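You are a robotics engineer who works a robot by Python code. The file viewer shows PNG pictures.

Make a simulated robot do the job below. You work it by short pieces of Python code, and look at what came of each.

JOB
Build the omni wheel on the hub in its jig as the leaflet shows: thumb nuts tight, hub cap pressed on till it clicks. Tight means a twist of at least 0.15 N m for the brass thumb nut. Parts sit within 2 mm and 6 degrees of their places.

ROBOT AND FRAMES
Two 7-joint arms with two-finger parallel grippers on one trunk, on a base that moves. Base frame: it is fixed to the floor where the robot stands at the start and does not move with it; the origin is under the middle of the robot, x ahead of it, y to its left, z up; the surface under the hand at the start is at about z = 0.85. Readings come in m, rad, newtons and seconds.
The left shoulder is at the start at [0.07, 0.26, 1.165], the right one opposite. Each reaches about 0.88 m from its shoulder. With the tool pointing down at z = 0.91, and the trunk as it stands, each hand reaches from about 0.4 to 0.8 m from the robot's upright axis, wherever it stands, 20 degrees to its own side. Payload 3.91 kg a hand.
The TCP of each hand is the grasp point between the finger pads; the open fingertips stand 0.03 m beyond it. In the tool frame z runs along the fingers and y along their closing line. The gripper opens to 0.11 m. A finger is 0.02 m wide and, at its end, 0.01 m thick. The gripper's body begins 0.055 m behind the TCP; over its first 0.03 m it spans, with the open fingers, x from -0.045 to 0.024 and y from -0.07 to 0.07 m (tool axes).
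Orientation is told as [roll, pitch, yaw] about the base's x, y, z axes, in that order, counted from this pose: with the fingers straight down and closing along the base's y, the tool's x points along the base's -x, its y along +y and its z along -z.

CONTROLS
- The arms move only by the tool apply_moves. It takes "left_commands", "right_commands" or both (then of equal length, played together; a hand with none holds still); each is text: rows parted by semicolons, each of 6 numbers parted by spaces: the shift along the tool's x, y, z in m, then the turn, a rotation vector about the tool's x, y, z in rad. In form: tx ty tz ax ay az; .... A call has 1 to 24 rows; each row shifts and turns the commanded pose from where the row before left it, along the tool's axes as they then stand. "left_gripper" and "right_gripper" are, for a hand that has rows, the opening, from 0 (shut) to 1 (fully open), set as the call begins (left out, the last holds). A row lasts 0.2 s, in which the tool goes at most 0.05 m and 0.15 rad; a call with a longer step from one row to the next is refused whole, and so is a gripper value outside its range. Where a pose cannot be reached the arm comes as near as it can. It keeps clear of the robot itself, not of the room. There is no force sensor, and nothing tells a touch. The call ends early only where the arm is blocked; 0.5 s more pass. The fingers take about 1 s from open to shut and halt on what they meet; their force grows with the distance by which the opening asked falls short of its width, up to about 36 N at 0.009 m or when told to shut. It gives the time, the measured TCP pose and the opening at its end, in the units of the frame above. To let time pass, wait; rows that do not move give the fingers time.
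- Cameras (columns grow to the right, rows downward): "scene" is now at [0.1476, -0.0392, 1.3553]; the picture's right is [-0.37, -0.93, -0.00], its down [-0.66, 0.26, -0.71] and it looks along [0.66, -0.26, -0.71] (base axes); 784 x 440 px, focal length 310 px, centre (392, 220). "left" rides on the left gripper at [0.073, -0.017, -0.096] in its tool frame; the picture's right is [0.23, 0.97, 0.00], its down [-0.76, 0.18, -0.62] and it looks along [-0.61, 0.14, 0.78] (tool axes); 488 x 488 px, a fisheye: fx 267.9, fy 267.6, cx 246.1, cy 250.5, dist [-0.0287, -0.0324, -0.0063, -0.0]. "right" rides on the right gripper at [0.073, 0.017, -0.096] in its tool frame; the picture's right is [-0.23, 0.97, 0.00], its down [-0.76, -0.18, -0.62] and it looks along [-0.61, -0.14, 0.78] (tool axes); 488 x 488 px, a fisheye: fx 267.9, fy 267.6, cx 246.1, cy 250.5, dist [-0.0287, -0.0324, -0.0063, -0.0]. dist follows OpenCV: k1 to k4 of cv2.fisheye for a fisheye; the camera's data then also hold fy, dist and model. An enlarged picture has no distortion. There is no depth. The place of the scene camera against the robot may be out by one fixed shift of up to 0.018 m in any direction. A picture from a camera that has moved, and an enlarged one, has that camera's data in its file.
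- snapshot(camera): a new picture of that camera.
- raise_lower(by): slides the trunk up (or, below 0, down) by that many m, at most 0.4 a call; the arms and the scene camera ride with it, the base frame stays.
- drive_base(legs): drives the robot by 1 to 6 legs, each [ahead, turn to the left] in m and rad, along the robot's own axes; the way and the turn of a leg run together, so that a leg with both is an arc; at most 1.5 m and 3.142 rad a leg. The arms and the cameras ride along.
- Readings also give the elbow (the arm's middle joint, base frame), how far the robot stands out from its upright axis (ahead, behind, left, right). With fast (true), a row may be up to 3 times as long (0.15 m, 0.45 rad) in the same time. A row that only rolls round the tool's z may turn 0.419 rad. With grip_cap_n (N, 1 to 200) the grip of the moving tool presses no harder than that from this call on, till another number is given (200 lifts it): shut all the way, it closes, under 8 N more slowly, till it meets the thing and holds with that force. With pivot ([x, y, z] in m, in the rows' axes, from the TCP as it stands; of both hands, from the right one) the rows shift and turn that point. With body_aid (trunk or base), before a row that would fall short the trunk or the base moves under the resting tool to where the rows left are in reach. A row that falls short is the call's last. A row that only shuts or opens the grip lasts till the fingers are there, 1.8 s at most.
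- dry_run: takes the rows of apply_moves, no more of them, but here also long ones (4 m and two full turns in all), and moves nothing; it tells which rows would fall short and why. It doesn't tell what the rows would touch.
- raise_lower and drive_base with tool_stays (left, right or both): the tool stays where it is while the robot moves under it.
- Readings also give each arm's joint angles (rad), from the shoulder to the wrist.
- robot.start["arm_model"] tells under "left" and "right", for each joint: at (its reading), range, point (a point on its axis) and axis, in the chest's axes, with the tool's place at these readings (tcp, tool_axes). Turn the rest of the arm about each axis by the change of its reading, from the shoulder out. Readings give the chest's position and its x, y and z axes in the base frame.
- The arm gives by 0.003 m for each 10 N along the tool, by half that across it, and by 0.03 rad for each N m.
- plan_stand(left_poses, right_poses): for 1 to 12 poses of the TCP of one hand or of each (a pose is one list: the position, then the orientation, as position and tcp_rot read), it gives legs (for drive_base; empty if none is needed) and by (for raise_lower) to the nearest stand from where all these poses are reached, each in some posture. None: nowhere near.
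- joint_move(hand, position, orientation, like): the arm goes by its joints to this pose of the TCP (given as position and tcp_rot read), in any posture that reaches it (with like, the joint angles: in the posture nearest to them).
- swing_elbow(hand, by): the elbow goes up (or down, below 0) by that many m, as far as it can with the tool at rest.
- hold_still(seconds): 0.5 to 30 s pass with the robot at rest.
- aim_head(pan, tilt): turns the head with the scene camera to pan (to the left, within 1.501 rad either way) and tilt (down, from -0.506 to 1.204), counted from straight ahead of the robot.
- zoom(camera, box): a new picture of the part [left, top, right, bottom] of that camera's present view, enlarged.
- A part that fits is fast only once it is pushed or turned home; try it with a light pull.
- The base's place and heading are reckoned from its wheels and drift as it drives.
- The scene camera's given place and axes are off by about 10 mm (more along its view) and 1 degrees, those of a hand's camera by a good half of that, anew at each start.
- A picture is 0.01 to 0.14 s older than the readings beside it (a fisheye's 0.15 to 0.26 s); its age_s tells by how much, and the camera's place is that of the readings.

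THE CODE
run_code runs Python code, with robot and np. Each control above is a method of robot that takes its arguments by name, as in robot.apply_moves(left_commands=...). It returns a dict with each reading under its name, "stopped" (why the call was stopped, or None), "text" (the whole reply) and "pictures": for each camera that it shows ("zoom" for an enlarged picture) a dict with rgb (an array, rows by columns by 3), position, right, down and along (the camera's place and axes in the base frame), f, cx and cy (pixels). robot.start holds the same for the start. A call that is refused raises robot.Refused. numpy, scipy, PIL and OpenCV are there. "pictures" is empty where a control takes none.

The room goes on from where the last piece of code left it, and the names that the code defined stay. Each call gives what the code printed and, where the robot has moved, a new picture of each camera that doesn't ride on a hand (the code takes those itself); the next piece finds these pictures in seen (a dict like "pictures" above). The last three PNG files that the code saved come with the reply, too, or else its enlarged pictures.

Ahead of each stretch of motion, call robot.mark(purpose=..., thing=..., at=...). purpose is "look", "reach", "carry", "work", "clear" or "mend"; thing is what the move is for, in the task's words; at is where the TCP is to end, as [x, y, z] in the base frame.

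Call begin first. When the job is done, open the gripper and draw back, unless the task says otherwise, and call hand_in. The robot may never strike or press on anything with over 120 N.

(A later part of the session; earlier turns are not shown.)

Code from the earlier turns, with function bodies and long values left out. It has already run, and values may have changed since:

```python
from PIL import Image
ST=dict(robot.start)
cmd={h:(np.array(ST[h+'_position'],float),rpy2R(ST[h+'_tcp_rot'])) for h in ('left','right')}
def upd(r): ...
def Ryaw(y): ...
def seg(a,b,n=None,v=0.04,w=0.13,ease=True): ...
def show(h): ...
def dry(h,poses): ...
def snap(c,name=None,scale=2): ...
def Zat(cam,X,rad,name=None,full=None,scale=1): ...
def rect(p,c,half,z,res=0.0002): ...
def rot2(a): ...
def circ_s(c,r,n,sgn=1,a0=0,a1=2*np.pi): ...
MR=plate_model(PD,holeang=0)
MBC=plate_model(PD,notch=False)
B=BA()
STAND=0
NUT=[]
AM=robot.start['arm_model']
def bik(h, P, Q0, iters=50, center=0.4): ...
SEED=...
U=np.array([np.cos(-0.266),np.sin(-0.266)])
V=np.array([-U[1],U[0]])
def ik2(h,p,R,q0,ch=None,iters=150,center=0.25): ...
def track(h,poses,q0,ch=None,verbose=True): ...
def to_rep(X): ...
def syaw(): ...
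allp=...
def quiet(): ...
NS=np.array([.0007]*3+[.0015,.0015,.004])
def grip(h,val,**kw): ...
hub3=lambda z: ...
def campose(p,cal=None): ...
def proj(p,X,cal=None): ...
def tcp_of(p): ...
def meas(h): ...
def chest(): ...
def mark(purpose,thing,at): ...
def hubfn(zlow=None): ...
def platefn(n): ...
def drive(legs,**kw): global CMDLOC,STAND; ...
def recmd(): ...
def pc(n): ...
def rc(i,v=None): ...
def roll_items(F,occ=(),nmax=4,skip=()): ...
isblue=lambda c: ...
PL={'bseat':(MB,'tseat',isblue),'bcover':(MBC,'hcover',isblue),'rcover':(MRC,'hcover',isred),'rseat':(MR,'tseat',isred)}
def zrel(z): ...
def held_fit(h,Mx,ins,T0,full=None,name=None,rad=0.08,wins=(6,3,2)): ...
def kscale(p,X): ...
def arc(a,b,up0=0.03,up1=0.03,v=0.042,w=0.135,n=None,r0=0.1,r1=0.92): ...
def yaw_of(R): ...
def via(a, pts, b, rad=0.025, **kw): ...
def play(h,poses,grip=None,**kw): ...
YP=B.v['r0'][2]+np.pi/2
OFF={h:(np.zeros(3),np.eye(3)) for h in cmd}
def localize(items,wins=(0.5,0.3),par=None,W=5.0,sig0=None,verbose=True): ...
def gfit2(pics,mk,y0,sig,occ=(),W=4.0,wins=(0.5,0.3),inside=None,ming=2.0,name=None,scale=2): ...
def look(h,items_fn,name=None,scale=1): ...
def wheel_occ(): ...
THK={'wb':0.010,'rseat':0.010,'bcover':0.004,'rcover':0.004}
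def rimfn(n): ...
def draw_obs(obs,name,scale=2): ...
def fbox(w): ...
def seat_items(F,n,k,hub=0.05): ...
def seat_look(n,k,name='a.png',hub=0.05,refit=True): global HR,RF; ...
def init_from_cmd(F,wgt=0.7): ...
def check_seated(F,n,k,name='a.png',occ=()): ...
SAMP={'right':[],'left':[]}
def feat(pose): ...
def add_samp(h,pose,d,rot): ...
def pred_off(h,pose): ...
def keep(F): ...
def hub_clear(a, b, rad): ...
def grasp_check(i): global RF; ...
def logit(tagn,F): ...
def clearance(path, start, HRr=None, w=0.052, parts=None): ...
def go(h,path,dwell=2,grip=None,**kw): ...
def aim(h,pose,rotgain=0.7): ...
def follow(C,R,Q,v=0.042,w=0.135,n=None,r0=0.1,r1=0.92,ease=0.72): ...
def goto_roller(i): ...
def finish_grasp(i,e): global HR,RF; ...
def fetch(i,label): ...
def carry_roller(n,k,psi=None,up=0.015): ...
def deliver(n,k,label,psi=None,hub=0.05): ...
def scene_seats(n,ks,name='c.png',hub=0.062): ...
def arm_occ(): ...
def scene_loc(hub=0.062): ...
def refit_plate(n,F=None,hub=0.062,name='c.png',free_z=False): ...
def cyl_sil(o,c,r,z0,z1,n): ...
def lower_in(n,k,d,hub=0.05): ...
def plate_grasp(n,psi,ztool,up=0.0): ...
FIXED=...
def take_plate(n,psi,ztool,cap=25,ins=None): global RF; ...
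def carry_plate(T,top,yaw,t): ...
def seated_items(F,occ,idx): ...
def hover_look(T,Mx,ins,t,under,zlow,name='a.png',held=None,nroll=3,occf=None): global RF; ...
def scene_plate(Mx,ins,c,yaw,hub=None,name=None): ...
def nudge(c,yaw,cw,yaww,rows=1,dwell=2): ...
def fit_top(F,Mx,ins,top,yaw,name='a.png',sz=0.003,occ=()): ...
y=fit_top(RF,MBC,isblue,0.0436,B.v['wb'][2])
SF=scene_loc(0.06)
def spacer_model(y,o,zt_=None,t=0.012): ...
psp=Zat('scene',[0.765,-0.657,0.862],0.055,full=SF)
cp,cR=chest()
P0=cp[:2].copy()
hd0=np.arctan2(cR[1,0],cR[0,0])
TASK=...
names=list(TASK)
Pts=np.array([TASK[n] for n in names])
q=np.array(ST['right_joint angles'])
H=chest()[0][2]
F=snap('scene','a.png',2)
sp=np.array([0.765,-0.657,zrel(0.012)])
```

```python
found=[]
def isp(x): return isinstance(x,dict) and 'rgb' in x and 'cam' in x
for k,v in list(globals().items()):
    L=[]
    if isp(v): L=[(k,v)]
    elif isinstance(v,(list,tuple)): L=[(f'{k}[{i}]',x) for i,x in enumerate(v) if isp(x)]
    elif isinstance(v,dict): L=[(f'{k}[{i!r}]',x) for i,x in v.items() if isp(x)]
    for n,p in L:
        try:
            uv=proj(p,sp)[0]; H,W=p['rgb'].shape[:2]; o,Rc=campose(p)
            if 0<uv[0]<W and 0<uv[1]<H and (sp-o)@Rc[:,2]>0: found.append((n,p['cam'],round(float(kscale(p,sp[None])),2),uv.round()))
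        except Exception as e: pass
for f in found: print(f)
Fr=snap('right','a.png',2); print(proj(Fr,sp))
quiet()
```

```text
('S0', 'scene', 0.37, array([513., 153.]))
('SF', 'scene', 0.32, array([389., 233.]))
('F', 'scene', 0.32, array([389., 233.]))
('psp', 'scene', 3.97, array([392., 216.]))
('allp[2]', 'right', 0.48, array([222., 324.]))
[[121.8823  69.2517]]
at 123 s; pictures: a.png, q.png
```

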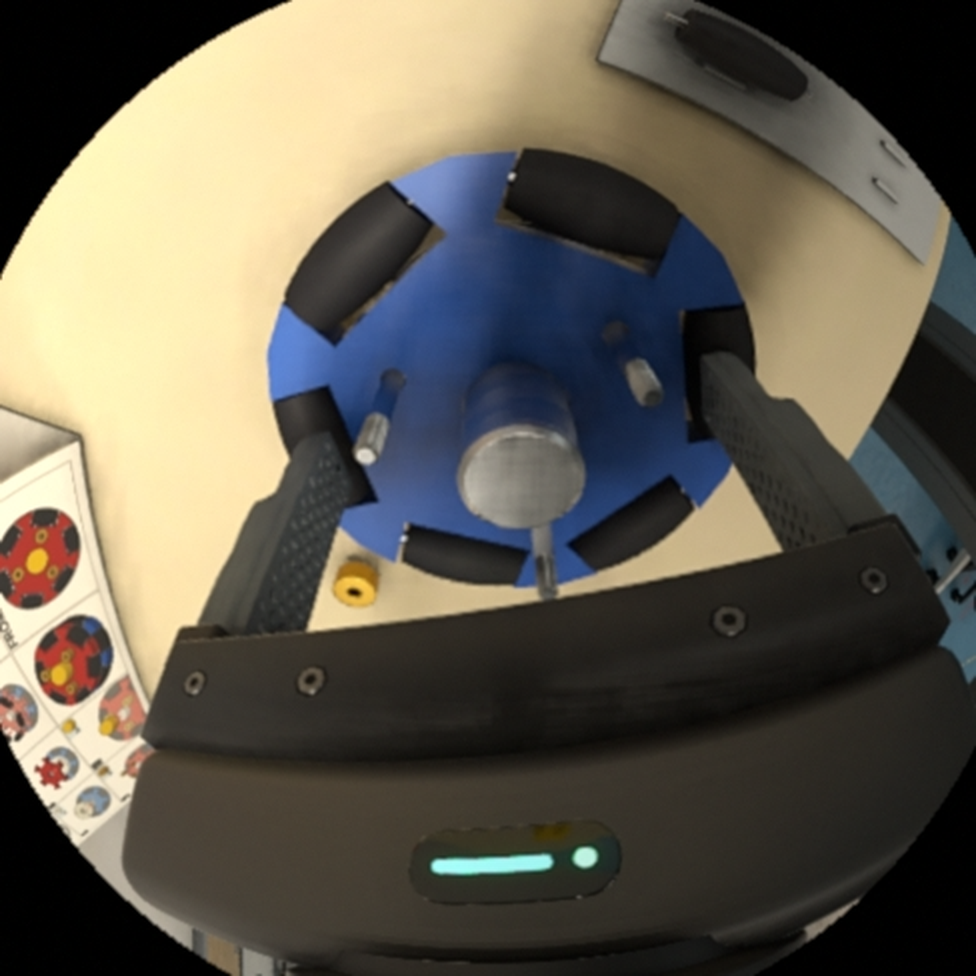

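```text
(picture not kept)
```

```python
Image.fromarray(psp['rgb']).save('a.png')
im=rect(allp[2],sp,0.07,sp[2],0.0003); Image.fromarray(im).save('b.png')
def chest_at(hd,H,b=None):
    c,R=chest(); b=np.array([0.0566,-0.2124]) if b is None else b
    h0=np.arctan2(R[1,0],R[0,0]); off=rot2(-h0)@(c-np.r_[b,0]); off[2]=H
    return np.r_[b,0]+rot2(hd)@off,rot2(hd)
print(chest())
q0=np.array(ST['right_joint angles'])
T_={'spacer':([0.765,-0.657,0.882],1.8),'spacerup':([0.765,-0.657,0.96],1.8),'rseat':([0.83,-0.455,0.882],-0.149+np.radians(90)),'rseatup':([0.83,-0.455,0.96],1.42),'cap':([0.714,-0.812,0.89],1.3),'capup':([0.714,-0.812,0.96],1.3),'hub':([0.5143,-0.2822,0.99],1.3)}
for i in (6,8,11): T_['r%d'%i]=(rc(i)+[0,0,0.034],YP); T_['r%dup'%i]=(np.r_[rc(i)[:2],0.96],YP)
for hd in (0.2,0.3,0.4,0.5,0.55):
  for H in (1.30,1.34,1.375,1.41):
    ch=chest_at(hd,H); s=''
    for n,(p,y) in T_.items():
        q,err,mg,el=ik2('right',p,Ryaw(y),q0,ch); s+=' %s %s'%(n,'%.2f'%mg.min() if err<0.001 else 'X%.0f'%(err*1000))
    print(hd,H,s)
```

```text
(array([ 0.0566, -0.2124,  1.3832]), array([[ 0.9764,  0.2162,  0.0001],
       [-0.2162,  0.9764,  0.    ],
       [-0.0001,  0.    ,  1.    ]]))
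0.2 1.3  spacer 0.11 spacerup 0.28 rseat X175 rseatup X88 cap X52 capup X27 hub 0.41 r6 0.23 r6up 0.10 r8 0.14 r8up 0.01 r11 0.21 r11up 0.09
0.2 1.34  spacer X22 spacerup 0.22 rseat X183 rseatup X120 cap X89 capup X35 hub 0.41 r6 0.32 r6up 0.18 r8 0.25 r8up 0.10 r11 0.31 r11up 0.17
0.2 1.375  spacer X127 spacerup 0.12 rseat X185 rseatup X168 cap X98 capup X57 hub 0.41 r6 0.41 r6up 0.26 r8 0.35 r8up 0.19 r11 0.41 r11up 0.25
0.2 1.41  spacer X133 spacerup X8 rseat X192 rseatup X183 cap X76 capup X89 hub 0.41 r6 0.51 r6up 0.35 r8 0.45 r8up 0.28 r11 0.45 r11up 0.34
0.3 1.3  spacer 0.41 spacerup 0.30 rseat X23 rseatup 0.16 cap 0.07 capup 0.13 hub 0.32 r6 0.20 r6up 0.08 r8 0.10 r8up X23 r11 0.14 r11up 0.00
0.3 1.34  spacer 0.28 spacerup 0.36 rseat X97 rseatup 0.07 cap X8 capup 0.11 hub 0.38 r6 0.30 r6up 0.16 r8 0.21 r8up 0.05 r11 0.24 r11up 0.09
0.3 1.375  spacer 0.09 spacerup 0.41 rseat X156 rseatup X18 cap X46 capup 0.06 hub 0.40 r6 0.39 r6up 0.24 r8 0.30 r8up 0.14 r11 0.34 r11up 0.18
0.3 1.41  spacer X114 spacerup 0.31 rseat X171 rseatup X80 cap X50 capup X8 hub 0.41 r6 0.48 r6up 0.33 r8 0.41 r8up 0.24 r11 0.45 r11up 0.27
0.4 1.3  spacer 0.43 spacerup 0.29 rseat 0.33 rseatup 0.32 cap 0.25 capup 0.28 hub 0.23 r6 0.20 r6up 0.08 r8 0.07 r8up X39 r11 0.07 r11up X35
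0.4 1.34  spacer 0.51 spacerup 0.36 rseat 0.15 rseatup 0.37 cap 0.17 capup 0.28 hub 0.29 r6 0.29 r6up 0.16 r8 0.18 r8up 0.02 r11 0.18 r11up 0.02
0.4 1.375  spacer 0.38 spacerup 0.42 rseat X23 rseatup 0.34 cap X25 capup 0.24 hub 0.35 r6 0.37 r6up 0.23 r8 0.28 r8up 0.11 r11 0.28 r11up 0.11
0.4 1.41  spacer 0.16 spacerup 0.50 rseat X163 rseatup 0.20 cap X30 capup 0.17 hub 0.39 r6 0.47 r6up 0.32 r8 0.38 r8up 0.21 r11 0.39 r11up 0.21
0.5 1.3  spacer 0.44 spacerup 0.26 rseat 0.41 rseatup 0.31 cap 0.40 capup 0.29 hub 0.13 r6 0.20 r6up 0.09 r8 0.06 r8up X38 r11 0.01 r11up X68
0.5 1.34  spacer 0.53 spacerup 0.35 rseat 0.47 rseatup 0.36 cap 0.35 capup 0.41 hub 0.20 r6 0.29 r6up 0.17 r8 0.16 r8up 0.01 r11 0.13 r11up X19
0.5 1.375  spacer 0.57 spacerup 0.43 rseat 0.32 rseatup 0.41 cap 0.24 capup 0.40 hub 0.27 r6 0.38 r6up 0.24 r8 0.26 r8up 0.10 r11 0.23 r11up 0.06
0.5 1.41  spacer 0.41 spacerup 0.51 rseat 0.07 rseatup 0.47 cap X27 capup 0.35 hub 0.35 r6 0.47 r6up 0.32 r8 0.36 r8up 0.20 r11 0.34 r11up 0.16
0.55 1.3  spacer 0.45 spacerup 0.24 rseat 0.42 rseatup 0.31 cap 0.47 capup 0.28 hub 0.09 r6 0.21 r6up 0.10 r8 0.06 r8up X37 r11 X6 r11up X83
0.55 1.34  spacer 0.54 spacerup 0.35 rseat 0.48 rseatup 0.36 cap 0.41 capup 0.46 hub 0.16 r6 0.30 r6up 0.18 r8 0.16 r8up 0.02 r11 0.11 r11up X32
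0.55 1.375  spacer 0.63 spacerup 0.44 rseat 0.47 rseatup 0.41 cap 0.28 capup 0.46 hub 0.23 r6 0.39 r6up 0.25 r8 0.26 r8up 0.10 r11 0.21 r11up 0.04
0.55 1.41  spacer 0.47 spacerup 0.52 rseat 0.26 rseatup 0.47 cap X24 capup 0.41 hub 0.31 r6 0.48 r6up 0.33 r8 0.36 r8up 0.19 r11 0.32 r11up 0.14
at 123 s; pictures: a.png, b.png
```

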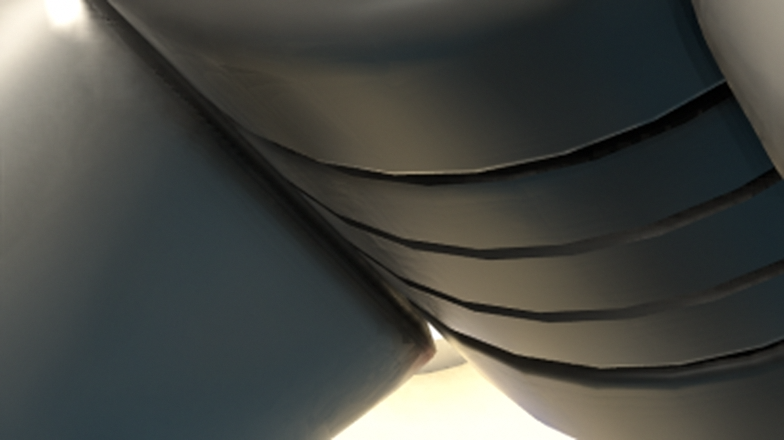

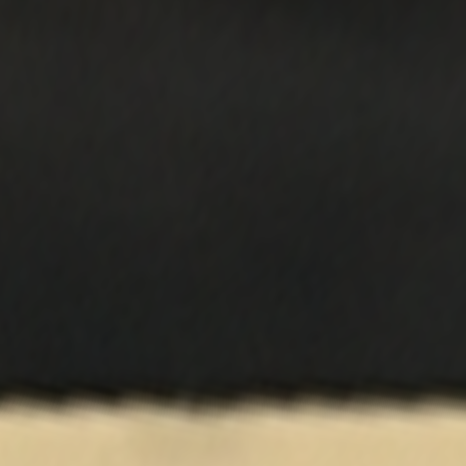

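```python
c,C=cmd['right']
tgt=(np.array([0.635,-0.52,0.985]),Ryaw(1.6))
path=via(cmd['right'],[np.r_[c[:2],0.995]],tgt,rad=0.022,r0=0.35,r1=0.95)
print(len(path),[np.round(p-c,3) for p,R in path[:6]])
print(clearance(path[1:],path[0],None,0.11))
r=dry('right',path)
q,w,e=track('right',path,q0)
for hd in np.linspace(-0.218,0.52,8):
    q,err,mg,el=ik2('right',*tgt,q,chest_at(hd,1.38),30,0); print(round(hd,2),np.round(q,2),round(mg.min(),2),np.round(el,2))
```

```text
12 [array([0.   , 0.   , 0.008]), array([0.   , 0.   , 0.022]), array([0.   , 0.   , 0.044]), array([ 0.009, -0.017,  0.065]), array([ 0.027, -0.054,  0.064]), array([ 0.047, -0.094,  0.063])]
(np.float64(11.2), 0, 11)
every row is in reach
track q [ 1.54  0.14 -2.17  1.01 -1.03  0.28  0.71] min margins [1.41 0.23 0.4  0.98 0.34 1.73 1.88] err 0.0000 elbow [ 0.43 -0.59  1.36]
-0.22 [ 1.55  0.15 -2.16  1.02 -1.04  0.28  0.71] 0.4 [ 0.43 -0.59  1.35]
-0.11 [ 1.56  0.34 -2.13  1.21 -1.04  0.18  0.78] 0.43 [ 0.45 -0.62  1.36]
-0.01 [ 1.58  0.51 -2.12  1.36 -1.04  0.11  0.84] 0.43 [ 0.47 -0.64  1.37]
0.1 [ 1.59  0.69 -2.13  1.5  -1.03  0.05  0.89] 0.44 [ 0.48 -0.65  1.37]
0.2 [ 1.61  0.86 -2.14  1.61 -1.03  0.    0.92] 0.42 [ 0.49 -0.66  1.37]
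0.31 [ 1.62  1.03 -2.17  1.71 -1.02 -0.04  0.93] 0.4 [ 0.5  -0.67  1.37]
0.41 [ 1.65  1.21 -2.19  1.79 -1.03 -0.08  0.93] 0.37 [ 0.51 -0.67  1.37]
0.52 [ 1.68  1.39 -2.21  1.85 -1.05 -0.12  0.9 ] 0.35 [ 0.51 -0.68  1.37]
at 123 s; pictures: scene
```

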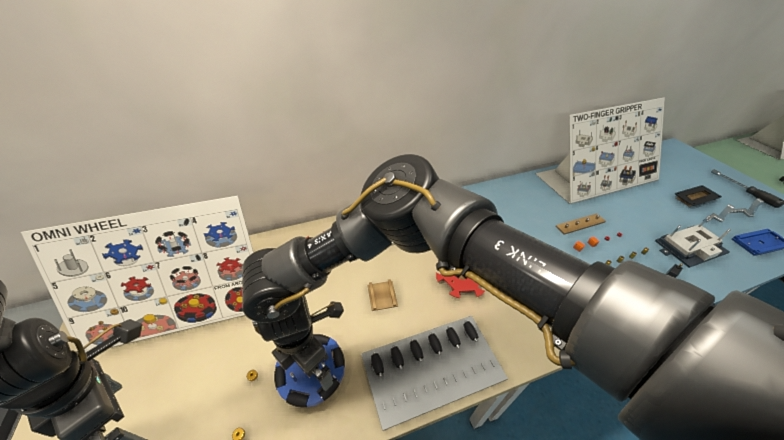

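```python
mark('reach','white spacer',[0.765,-0.657,0.885])
r=play('right',path)
F=snap('scene'); Zat('scene',hub3(zrel(0.05)),0.09,'a.png',full=F)
snap('right','b.png',2)
print(ST['chest position'])
```

```text
right t=125.6 pos [ 0.6353 -0.5188  0.9833] rpy [ 0.004 -0.003  1.605] err mm [ 0.3148  1.2132 -1.7   ] rot err [0.0029 0.0041 0.0086] w 0.1103 q [1.524, 0.143, -2.147, 0.995, -1.042, 0.269, 0.682]
[0.0554, -0.2158, 1.388]
at 126 s; pictures: scene, a.png, b.png
```

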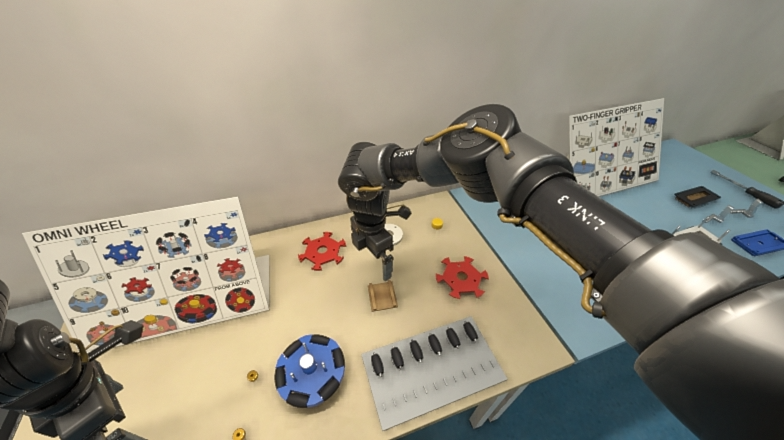

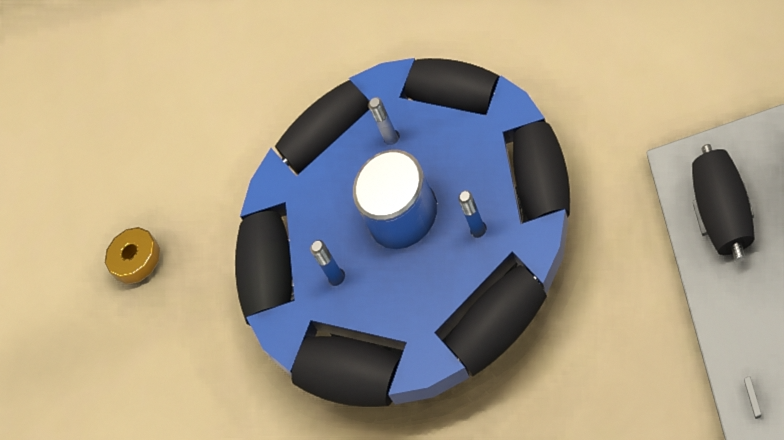

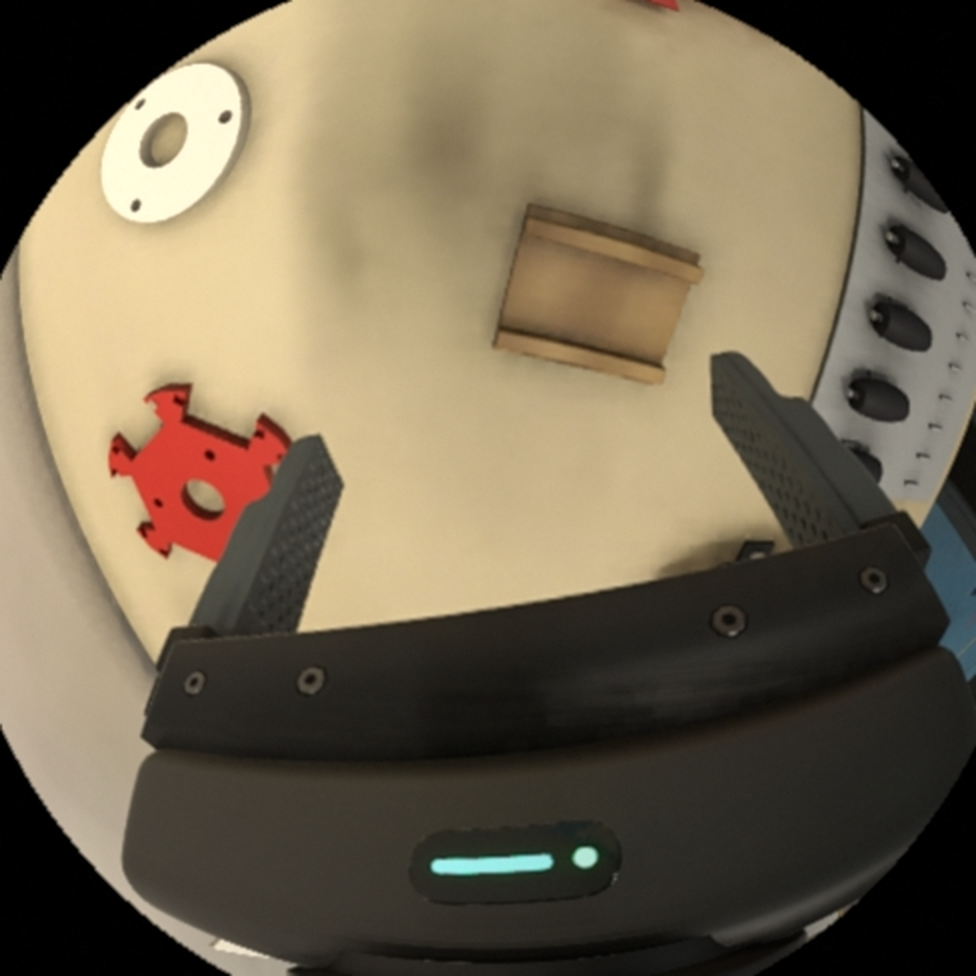

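```python
print(FIXED)
SF1=scene_loc(0.05)
RF,ob=look('right',lambda F:[(Zat('right',pc('rseat'),0.085,full=F),platefn('rseat'),PL['rseat'][2],[])]+roll_items(F,(),4))
ps=Zat('scene',sp,0.06,full=SF1); pr=Zat('right',sp,0.06,full=RF)
Image.fromarray(np.hstack([rect(ps,sp,0.06,sp[2]),rect(pr,sp,0.06,sp[2])])).save('a.png')
capc=np.array([0.714,-0.812,zrel(0.01)])
pcap=Zat('scene',capc,0.03,'b.png',full=SF1)
```

```text
['rseat', 'rcover']
search score 0.91; localize n_scene_125.6 [-0.66  0.5  -0.38 -0.56 -0.66 -0.38] sd [0.25 0.33 0.32 0.44 0.36 0.16] n [314, 301, 118, 47, 49] mad mm [0.06, 0.06, 0.35, 0.16, 0.08]
search score 0.90; localize n_right_125.6 [-1.14 -1.46 -0.15  0.25 -2.17 -0.29] sd [0.16 0.16 0.07 1.25 0.47 0.26] n [208, 41, 42] mad mm [0.06, 0.07, 0.05]
true - cmd mm [-0.82 -0.25 -1.85] mrad [3.1 1.9 8.3]
at 126 s; pictures: a.png, b.png
```

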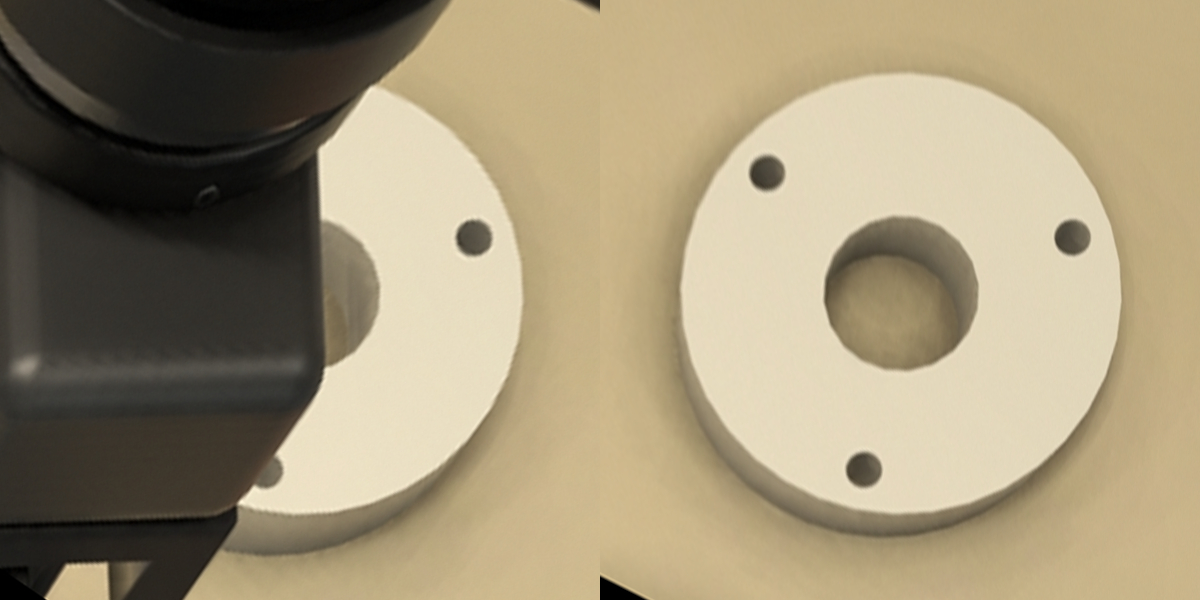

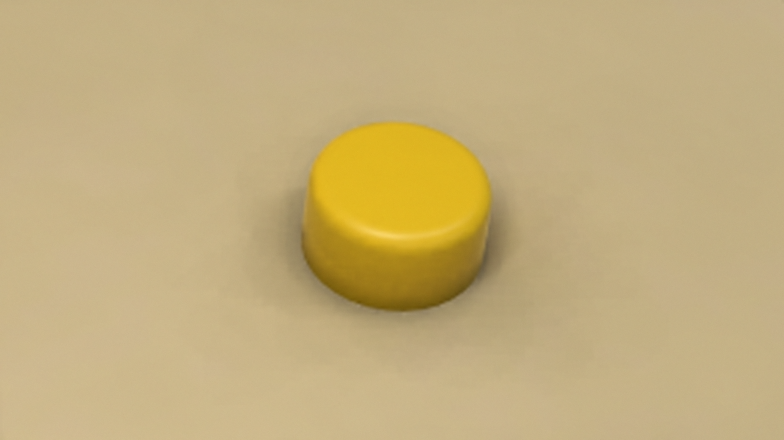

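```python
print(MR[0].shape,MR[0][-62:][::6])
y,q=gfit2([ps,pr],lambda y,o:spacer_model(y,o,zrel(y[3])),[0.7664,-0.6573,0.8386,0.012],[.002,.002,.02,.001],occ=[],name='a.png',scale=1); print(y,q)
y2,q=gfit2([pr],lambda y,o:spacer_model(y,o,zrel(0.012)),[0.7664,-0.6573,0.8386],[.002,.002,.02],occ=[]); print(y2,q)
print(NUT)
```

```text
(314, 3) [[ 0.0153  0.0015  0.    ]
 [ 0.0045  0.0148  0.    ]
 [-0.0119  0.0098  0.    ]
 [-0.0136 -0.0073  0.    ]
 [ 0.0015 -0.0153  0.    ]
 [ 0.0148 -0.0045  0.    ]
 [ 0.0326  0.0011  0.    ]
 [-0.0146  0.0323  0.    ]
 [-0.0201  0.0283  0.    ]
 [-0.018  -0.0276  0.    ]
 [-0.0159 -0.0341  0.    ]]
[ 0.766  -0.6572  0.8389  0.0123] {'score': 0.75, 'n': [61, 102], 'mad': 0.055, 'sd': [0.11, 0.07, 1.6, 0.15]}
[ 0.7663 -0.6572  0.8391] {'score': 0.99, 'n': [102], 'mad': 0.028, 'sd': [0.04, 0.03, 1.66]}
[array([ 0.5216, -0.0096,  0.0106,  0.0108,  0.0034]), array([ 0.4887, -0.1175,  0.0103,  0.012 ,  0.0035]), array([ 0.5847, -0.1722,  0.0106,  0.0106,  0.0034])]
at 126 s; pictures: a.png
```

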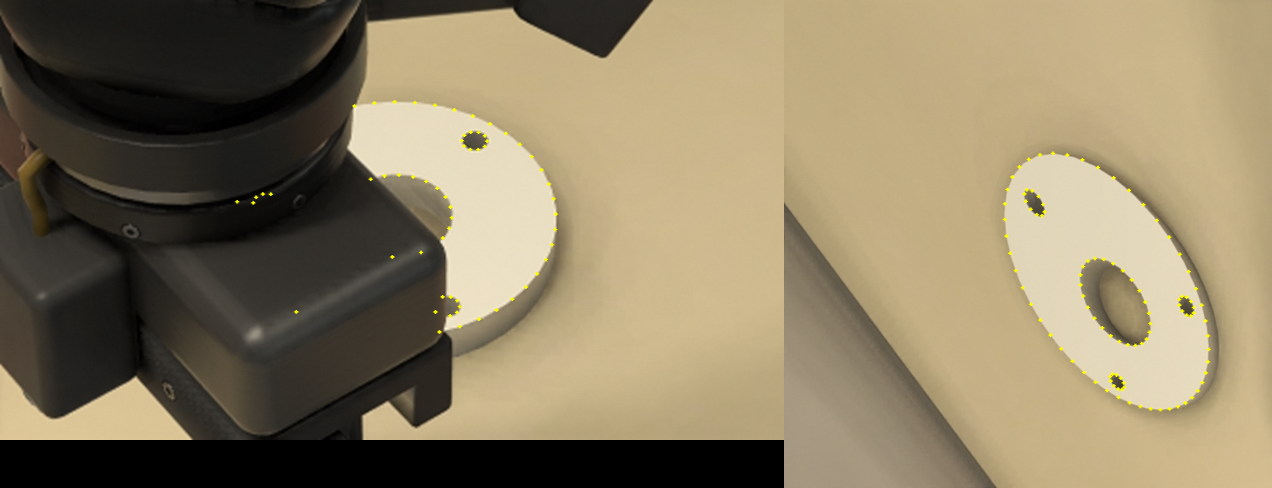

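```python
B.add('sp',y2,[.001,.001,.02]); B.add('hsp',[0.012],[.001])
MS=spacer_model([0,0,0],None,0.0)
iswhite=lambda c: c[2]>0.78*c[0] and c[0]>150
PL['sp']=(MS,'hsp',None); THK['sp']=0.012
q0=np.array(ST['right_joint angles']); ch=chest_at(0.5,1.385)
qq=q0
for hd in np.linspace(-0.218,0.5,8): qq,err,mg,el=ik2('right',*cmd['right'],qq,chest_at(hd,1.385),30,0)
for nm,seq in (('A',[([0.7663,-0.6572,0.885],78),([0.7663,-0.6572,0.97],78),([0.5143,-0.2822,0.98],14.7),([0.5143,-0.2822,0.925],14.7),([0.5143,-0.2822,0.98],14.7),([0.83,-0.455,0.96],21.5),([0.83,-0.455,0.882],21.5),([0.83,-0.455,0.97],21.5),([0.5143,-0.2822,0.98],14.7)]),
               ('B',[([0.7663,-0.6572,0.885],78),([0.7663,-0.6572,0.97],78),([0.5143,-0.2822,0.98],134.7),([0.5143,-0.2822,0.925],134.7),([0.5143,-0.2822,0.98],134.7),([0.83,-0.455,0.96],81.5),([0.83,-0.455,0.882],81.5),([0.83,-0.455,0.97],81.5),([0.5143,-0.2822,0.98],74.7)])):
    q=qq; a=cmd['right']; print(nm)
    for p,yw in seq:
        b=(np.array(p),Ryaw(np.radians(yw))); q,w,e=track('right',seg(a,b),q,ch); a=b
print(AM['right']['range'])
```

```text
A
track q [ 1.17  1.01 -2.26  0.66 -0.64  0.57  0.73] min margins [1.36 1.22 0.31 0.62 0.47 1.44 2.14] err 0.0000 elbow [ 0.56 -0.58  1.28]
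track q [ 1.5   1.16 -2.3   0.92 -0.88  0.42  0.63] min margins [1.46 1.41 0.27 0.72 0.59 1.5  2.3 ] err 0.0000 elbow [ 0.55 -0.62  1.35]
track q [ 1.37  0.78 -1.89  2.2  -1.27 -0.38  3.  ] min margins [1.4  1.18 0.3  0.32 0.2  1.62 0.  ] err 0.0589 elbow [ 0.61 -0.48  1.32]
track q [ 1.15  0.78 -1.76  2.05 -1.26 -0.49  3.  ] min margins [1.73 1.18 0.76 0.39 0.18 1.52 0.  ] err 0.0360 elbow [ 0.59 -0.49  1.26]
track q [ 1.17  0.8  -1.6   2.19 -1.47 -0.4   3.  ] min margins [1.79 1.19 0.89 0.32 0.   1.55 0.  ] err 0.0546 elbow [ 0.59 -0.5   1.27]
track q [ 1.29  0.75 -1.68  0.54 -1.23  0.15  1.52] min margins [1.68 1.15 0.88 0.37 0.   1.62 0.  ] err 0.0219 elbow [ 0.61 -0.47  1.3 ]
track q [ 1.16  0.54 -2.27  0.24 -0.83  0.7   1.82] min margins [1.72 0.94 0.3  0.21 0.28 1.31 1.19] err 0.0000 elbow [ 0.59 -0.41  1.23]
track q [ 1.3   0.44 -1.43  0.03 -1.34  0.05  0.93] min margins [1.67 0.84 0.52 0.   0.13 1.46 1.42] err 0.1451 elbow [ 0.61 -0.36  1.29]
track q [ 1.43 -0.35 -2.57  1.83  1.47  2.01  1.55] min margins [0. 0. 0. 0. 0. 0. 0.] err 1.3638 elbow [ 0.47 -0.11  1.31]
B
track q [ 1.17  1.01 -2.26  0.66 -0.64  0.57  0.73] min margins [1.36 1.22 0.31 0.62 0.47 1.44 2.14] err 0.0000 elbow [ 0.56 -0.58  1.28]
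track q [ 1.5   1.16 -2.3   0.92 -0.88  0.42  0.63] min margins [1.46 1.41 0.27 0.72 0.59 1.5  2.3 ] err 0.0000 elbow [ 0.55 -0.62  1.35]
track q [ 1.56  0.7  -2.2   2.2  -1.04 -0.37  1.12] min margins [1.32 1.11 0.28 0.31 0.43 1.64 1.88] err 0.0000 elbow [ 0.62 -0.46  1.36]
track q [ 1.42  0.68 -2.21  2.07 -0.95 -0.43  1.  ] min margins [1.48 1.08 0.35 0.38 0.47 1.58 1.94] err 0.0000 elbow [ 0.61 -0.45  1.32]
track q [ 1.56  0.71 -2.19  2.2  -1.04 -0.37  1.12] min margins [1.41 1.1  0.36 0.31 0.42 1.6  1.88] err 0.0000 elbow [ 0.62 -0.46  1.36]
track q [ 1.45  0.76 -2.23  0.78 -0.94  0.43  0.84] min margins [1.38 1.16 0.33 0.36 0.44 1.57 1.92] err 0.0000 elbow [ 0.61 -0.48  1.33]
track q [ 1.21  0.59 -2.32  0.4  -0.76  0.64  0.87] min margins [1.58 0.99 0.25 0.37 0.57 1.36 2.13] err 0.0000 elbow [ 0.6  -0.43  1.25]
track q [ 1.45  0.78 -2.14  0.77 -1.02  0.38  0.78] min margins [1.52 1.06 0.36 0.5  0.45 1.49 2.21] err 0.0000 elbow [ 0.61 -0.49  1.33]
track q [ 1.41  0.77 -1.95  2.2  -1.23 -0.38  2.15] min margins [1.49 1.17 0.49 0.32 0.24 1.63 0.85] err 0.0000 elbow [ 0.61 -0.48  1.33]
[[-1.15192, 2.96706], [-0.40143, 2.56563], [-2.56563, 2.56563], [0.03491, 2.51327], [-1.46608, 1.46608], [-2.00713, 2.00713], [-3.00197, 3.00197]]
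at 126 s; pictures: none, as the robot has not moved
```

```python
def drive_stay(legs,stay='right'):
    global STAND,CMDLOC
    ch0=chest(); loc={h:(ch0[1].T@(cmd[h][0]-ch0[0]*[1,1,0]),ch0[1].T@cmd[h][1]) for h in cmd}; old=cmd[stay]
    r=robot.drive_base(legs=legs,tool_stays=stay); upd(r); print(r['text'])
    prev=B.v['stand%d'%STAND].copy(); STAND+=1; B.add('stand%d'%STAND,prev,[0.02,0.02,0.04])
    CMDLOC=loc; recmd(); cmd[stay]=old; return r
mark('reach','white spacer',[0.7663,-0.6572,0.885])
CMD_BEFORE=dict(cmd); REP_BEFORE=to_rep(cmd['right'][0])[0]; S_BEFORE=syaw()
r=drive_stay([[0,0.74]])
show('right'); show('left')
snap('right','b.png',2)
```

```text
clock: 132.7
left_position: [0.2961, 0.2577, 1.0424]
left_tcp_rot: [-0.006, -0.011, 2.546]
left_grip_width: 0.1102
left_joint angles: [1.642, 0.763, -1.986, 2.058, -1.234, -0.127, -1.403]
left_elbow: [0.1338, 0.3983, 1.3909]
right_position: [0.6241, -0.535, 0.9837]
right_tcp_rot: [0.0, -0.004, 1.586]
right_grip_width: 0.1103
right_joint angles: [1.653, 1.398, -2.201, 1.847, -1.031, -0.126, 0.894]
right_elbow: [0.4998, -0.6891, 1.3732]
trunk travel left (down, up): [-0.894, 0.046]
robot x, y, heading: [0.0545, -0.2151, 0.5]
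stands out: [0.514, 0.284, 0.577, 0.699]
chest position: [0.0552, -0.2164, 1.3833]
chest axes: [[0.877, 0.4804, -0.0001], [-0.4804, 0.877, 0.0001], [0.0001, -0.0001, 1.0]]
head pan, tilt: [-0.38, 0.784]
right t=132.7 pos [ 0.6269 -0.5286  0.9837] rpy [ 0.    -0.004  1.586] err mm [-8.1497 -8.6174 -1.3   ] rot err [ 0.004   0.0001 -0.0104] w 0.1103 q [1.653, 1.398, -2.201, 1.847, -1.031, -0.126, 0.894]
left t=132.7 pos [0.296  0.2629 1.0424] rpy [-0.006 -0.011  2.546] err mm [-1.4092  1.1322  2.3677] rot err [ 0.0072 -0.0035 -0.0025] w 0.1102 q [1.642, 0.763, -1.986, 2.058, -1.234, -0.127, -1.403]
at 133 s; pictures: scene, b.png
```

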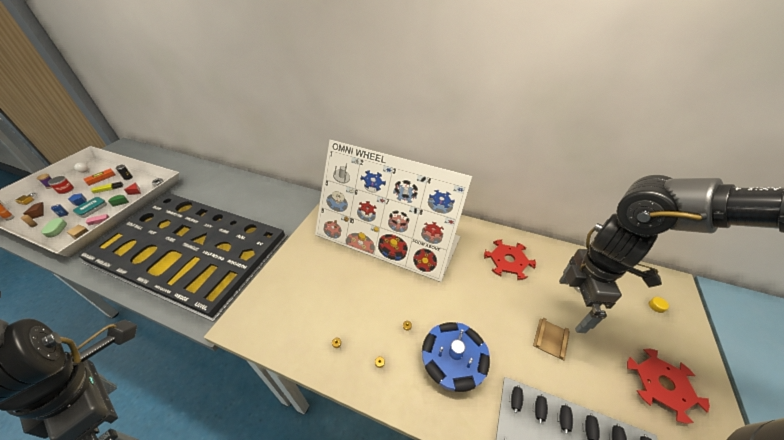

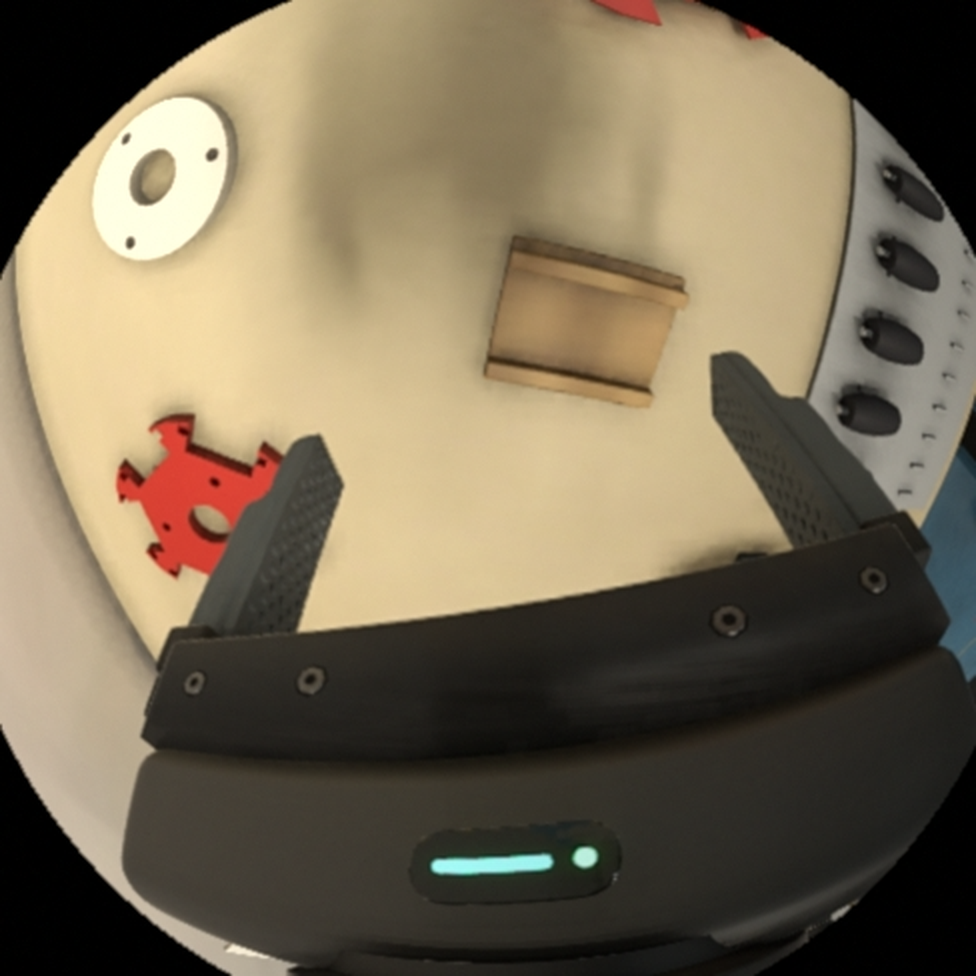

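```python
F=snap('scene'); ao=arm_occ()
it=[(Zat('scene',pc(n),0.095,full=F),platefn(n),PL[n][2],ao) for n in FIXED]
pw=Zat('scene',pc('wbc'),0.09,full=F)
it+=[(pw,rimfn('wbc'),PL['wbc'][2],wheel_occ()),(Zat('scene',hub3(zrel(0.07)),0.05,full=F),hubfn(0.05),None,wheel_occ())]
ob=localize(it,(3,1.5,0.8),par='stand%d'%STAND,W=8.0,sig0=[.005,.005,.01])
ob=localize(it,(0.8,0.5))
draw_obs(ob,'a.png',1)
print(B.v['stand%d'%STAND])
```

```text
search score 0.49; localize stand2 [ 4.14 -2.25 -2.97] sd [0.12 0.15 0.22] n [314, 300, 233, 126] mad mm [0.1, 0.11, 0.41, 0.19]
search score 0.94; localize n_scene_132.7 [-0.55  1.3  -0.99 -1.7  -0.88 -0.18] sd [0.24 0.34 0.39 0.47 0.35 0.19] n [314, 297, 234, 125] mad mm [0.08, 0.07, 0.19, 0.08]
[ 0.0041 -0.0023 -0.003 ]
at 133 s; pictures: none, as the robot has not moved
```

```python
recmd()
ch=chest(); loc=CMDLOC['right']
cmd['right']=(ch[0]*[1,1,0]+ch[1]@(rot2(-0.74)@loc[0]),ch[1]@rot2(-0.74)@loc[1])
show('right'); show('left')
SAMP_OLD=dict(right=list(SAMP['right'])); SAMP['right'].clear()
OFF['right']=(meas('right')[0]-cmd['right'][0],meas('right')[1]@cmd['right'][1].T)
def sp_items(F,rad=0.06,occ=()):
    p=Zat(F['cam'],pc('sp'),rad,full=F)
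    def side(o):
        c=pc('sp'); a=np.arctan2(o[1]-c[1],o[0]-c[0]); return circ_s([c[0],c[1],c[2]-0.012],0.044,16,1,a-1.2,a+1.2)
    return [(p,platefn('sp'),None,list(occ))]
RF,ob=look('right',lambda F:sp_items(F)+[(Zat('right',pc('rseat'),0.085,full=F),platefn('rseat'),PL['rseat'][2],[])]+roll_items(F,(),4))
keep(RF); quiet()
```

```text
right t=132.7 pos [ 0.6267 -0.5391  0.9837] rpy [ 0.    -0.004  1.586] err mm [-2.3269  2.1821 -1.2941] rot err [0.0039 0.0001 0.0071] w 0.1103 q [1.653, 1.398, -2.201, 1.847, -1.031, -0.126, 0.894]
left t=132.7 pos [0.301  0.2546 1.0424] rpy [-0.006 -0.011  2.546] err mm [-1.4017  1.1415  2.3677] rot err [ 0.0072 -0.0035 -0.0025] w 0.1102 q [1.642, 0.763, -1.986, 2.058, -1.234, -0.127, -1.403]
search score 0.55; localize n_right_132.7 [-0.72  5.28 -0.25 -0.63 -0.01  1.07] sd [0.12 0.1  0.05 0.6  0.37 0.19] n [102, 187, 41, 40] mad mm [0.05, 0.06, 0.06, 0.04]
true - cmd mm [-3.03  7.46 -1.54] mrad [3.2 0.1 8.1]
at 133 s; pictures: q.png
```

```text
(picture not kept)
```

```python
sh=np.array([0,0.0055,0]); ns=B.v['n_scene_132.7'].copy()
B.v['stand2'][:2]+=sh[:2]
for h in cmd: cmd[h]=(cmd[h][0]+sh,cmd[h][1])
SCMEAN=ns-np.r_[sh,0,0,0]
B.v['n_scene_132.7'][:]=SCMEAN; B.pri['n_scene_132.7']=(SCMEAN.copy(),np.array([.001]*3+[.0015]*3))
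def stopname(p):
    if 'nn' in p: return p['nn']
    n='n_%s_%.1f'%(p['cam'],p['clock'])
    if n not in B.v:
        if p['cam']!='scene': B.add(n,np.zeros(6),NS)
        else: B.add(n,SCMEAN.copy(),[.001]*3+[.0015]*3)
    return n
SAMP['right'].clear(); OFF['right']=(meas('right')[0]-cmd['right'][0],meas('right')[1]@cmd['right'][1].T)
RF,ob=look('right',lambda F:sp_items(F)+[(Zat('right',pc('rseat'),0.085,full=F),platefn('rseat'),PL['rseat'][2],[])]+roll_items(F,(),4))
keep(RF); F=scene_loc(0.05)
PSI=B.v['sp'][2]+np.radians(30); ZT=0.0195; print(np.degrees(PSI))
g=aim('right',plate_grasp('sp',PSI,ZT,0.03))
path=arc(cmd['right'],g,0.0,0.04); print(len(path)); dry('right',path+[(g[0]-[0,0,0.03],g[1])])
quiet()
```

```text
search score 0.93; localize n_right_132.7 [-0.7  -0.25 -0.29 -0.46 -0.11  1.11] sd [0.12 0.09 0.05 0.59 0.37 0.19] n [102, 187, 42, 38] mad mm [0.06, 0.07, 0.06, 0.05]
true - cmd mm [-3.03  1.93 -1.59] mrad [3.4 0.  8.2]
search score 0.92; localize n_scene_132.7 [-0.23 -4.87 -0.37 -0.93 -0.3   0.07] sd [0.23 0.27 0.32 0.39 0.32 0.15] n [314, 297, 119, 49, 47] mad mm [0.07, 0.06, 0.13, 0.2, 0.14]
78.07793300352347
8
every row is in reach
at 133 s; pictures: scene, q.png
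```

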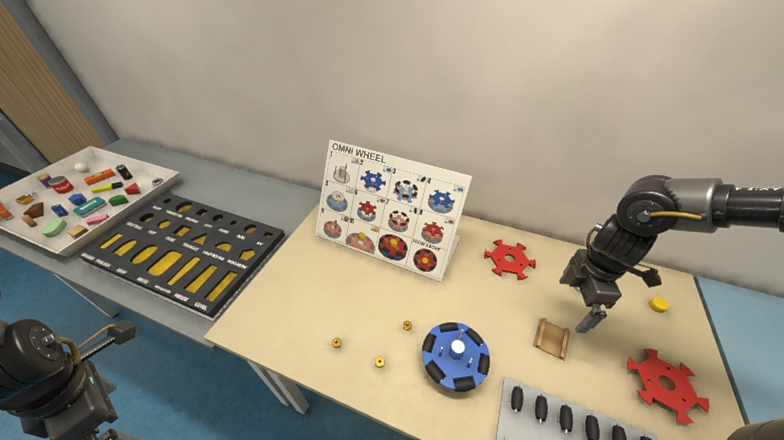

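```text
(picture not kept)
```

```python
ZT=0.0205
g=aim('right',plate_grasp('sp',PSI,ZT,0.022))
path=arc(cmd['right'],g,0.0,0.045)
mark('reach','white spacer',plate_grasp('sp',PSI,ZT)[0]); go('right',path,2)
RF,ob=look('right',lambda F:sp_items(F),'a.png'); keep(RF)
tp,tR=tcp_of(RF); print('spacer in tool',(pc('sp')-tp)@tR*1000, 'yaw',np.degrees(yaw_of(tR)))
Image.fromarray(RF['rgb']).resize((976,976)).save('b.png')
```

```text
right t=135.3 pos [ 0.768  -0.6573  0.9032] rpy [ 0.001 -0.004  1.364] err mm [-1.3168  1.8558 -3.1717] rot err [0.0065 0.0002 0.004 ] w 0.1103 q [1.197, 1.054, -2.112, 0.7, -0.792, 0.482, 0.606]
search score 0.96; localize n_right_135.3 [-2.24 -0.24  0.39 -0.08  0.39  1.83] sd [0.09 0.07 0.09 1.79 1.74 1.22] n [102] mad mm [0.07]
true - cmd mm [-3.56  1.62 -2.78] mrad [6.4 0.6 5.9]
spacer in tool [-0.2531 -0.5151 41.3042] yaw 78.08605058341594
at 135 s; pictures: scene, a.png, b.png
```

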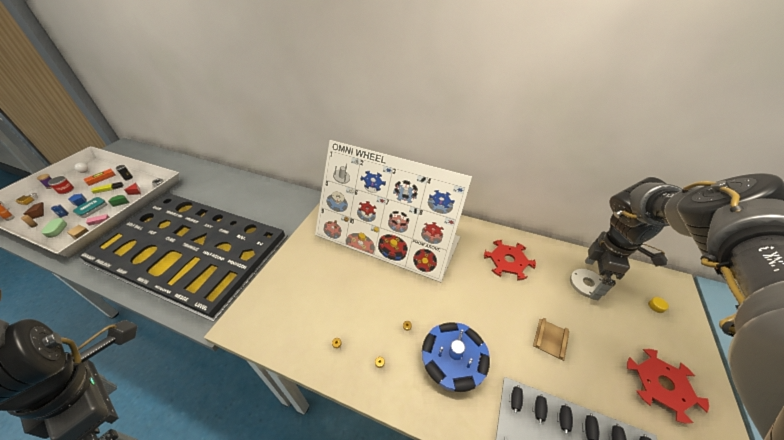

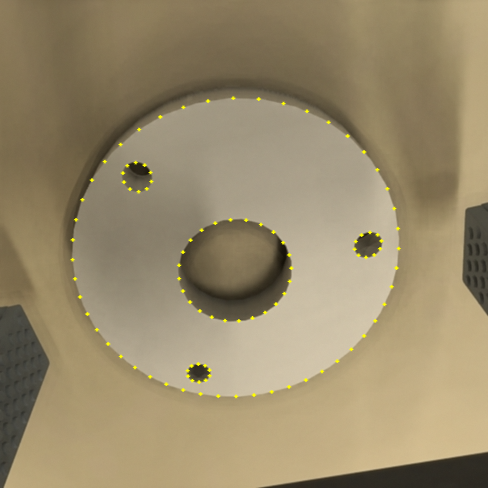

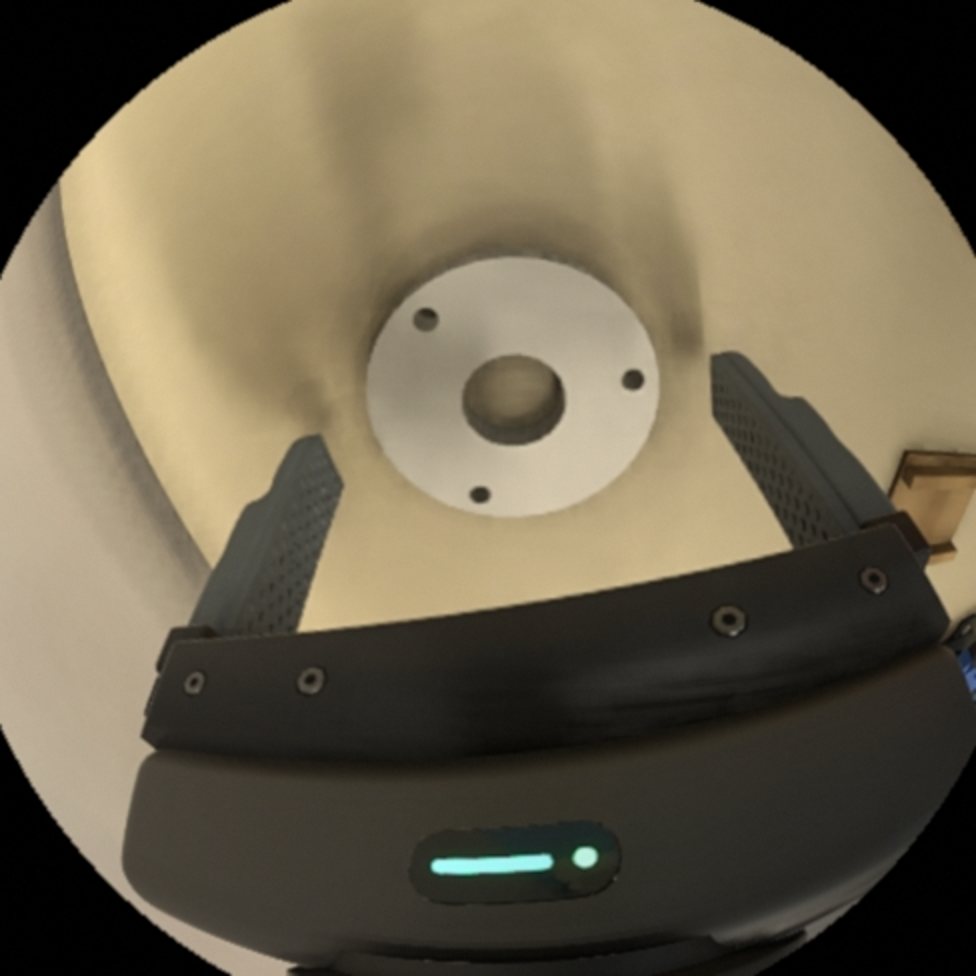

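```python
def take2(n,psi,ztool,items,lo,hi,cap=25):
    global RF
    tp,tR=tcp_of(RF); d=plate_grasp(n,psi,ztool)[0]-tp; c,C=cmd['right']
    go('right',[(c+d*[1,1,0.45],C),(c+d*[1,1,0.85],C),(c+d,C)],2)
    RF,ob=look('right',items); keep(RF); tp,tR=tcp_of(RF); T0=((pc(n)-tp)@tR,tR.T@rot2(B.v[n][2])); print('in tool',T0[0]*1000)
    if not lo<T0[0][2]<hi or np.abs(T0[0][:2]).max()>0.003: print('off'); return None
    grip('right',0,grip_cap_n=cap); return T0
T0=take2('sp',PSI,ZT,sp_items,0.0187,0.024)
if T0 is not None:
    RF=snap('right'); init_from_cmd(RF); TS,y,p=held_fit('right',MS,None,T0,full=RF,name='a.png',rad=0.06)
```

```text
right t=136.4 pos [ 0.7682 -0.6558  0.8846] rpy [ 0.001 -0.004  1.366] err mm [-1.6462  3.0471 -0.9682] rot err [0.0065 0.0002 0.006 ] w 0.1103 q [1.124, 1.0, -2.112, 0.604, -0.745, 0.534, 0.62]
search score 0.95; localize n_right_136.4 [-1.29 -1.08  0.08  0.2   0.66  0.32] sd [0.05 0.04 0.08 1.68 1.61 1.26] n [102] mad mm [0.07]
true - cmd mm [-2.94  1.97 -0.89] mrad [6.7 0.8 6.4]
in tool [ 0.5601  0.503  22.3934]
right t=138.1 pos [ 0.7697 -0.6577  0.8837] rpy [ 0.001 -0.005  1.364] err mm [-0.1518  1.1426 -1.8682] rot err [ 0.0075 -0.0001  0.004 ] w 0.087 q [1.122, 0.995, -2.115, 0.595, -0.745, 0.541, 0.62]
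held: in tool mm [ 0.31  0.18 21.63] normal [-0.0044  0.0016 -1.    ] turn vs before mrad [-0.1  0.3 -0.4] {'n': 100, 'mad': 0.23124489066995463}
at 138 s; pictures: scene, a.png
```

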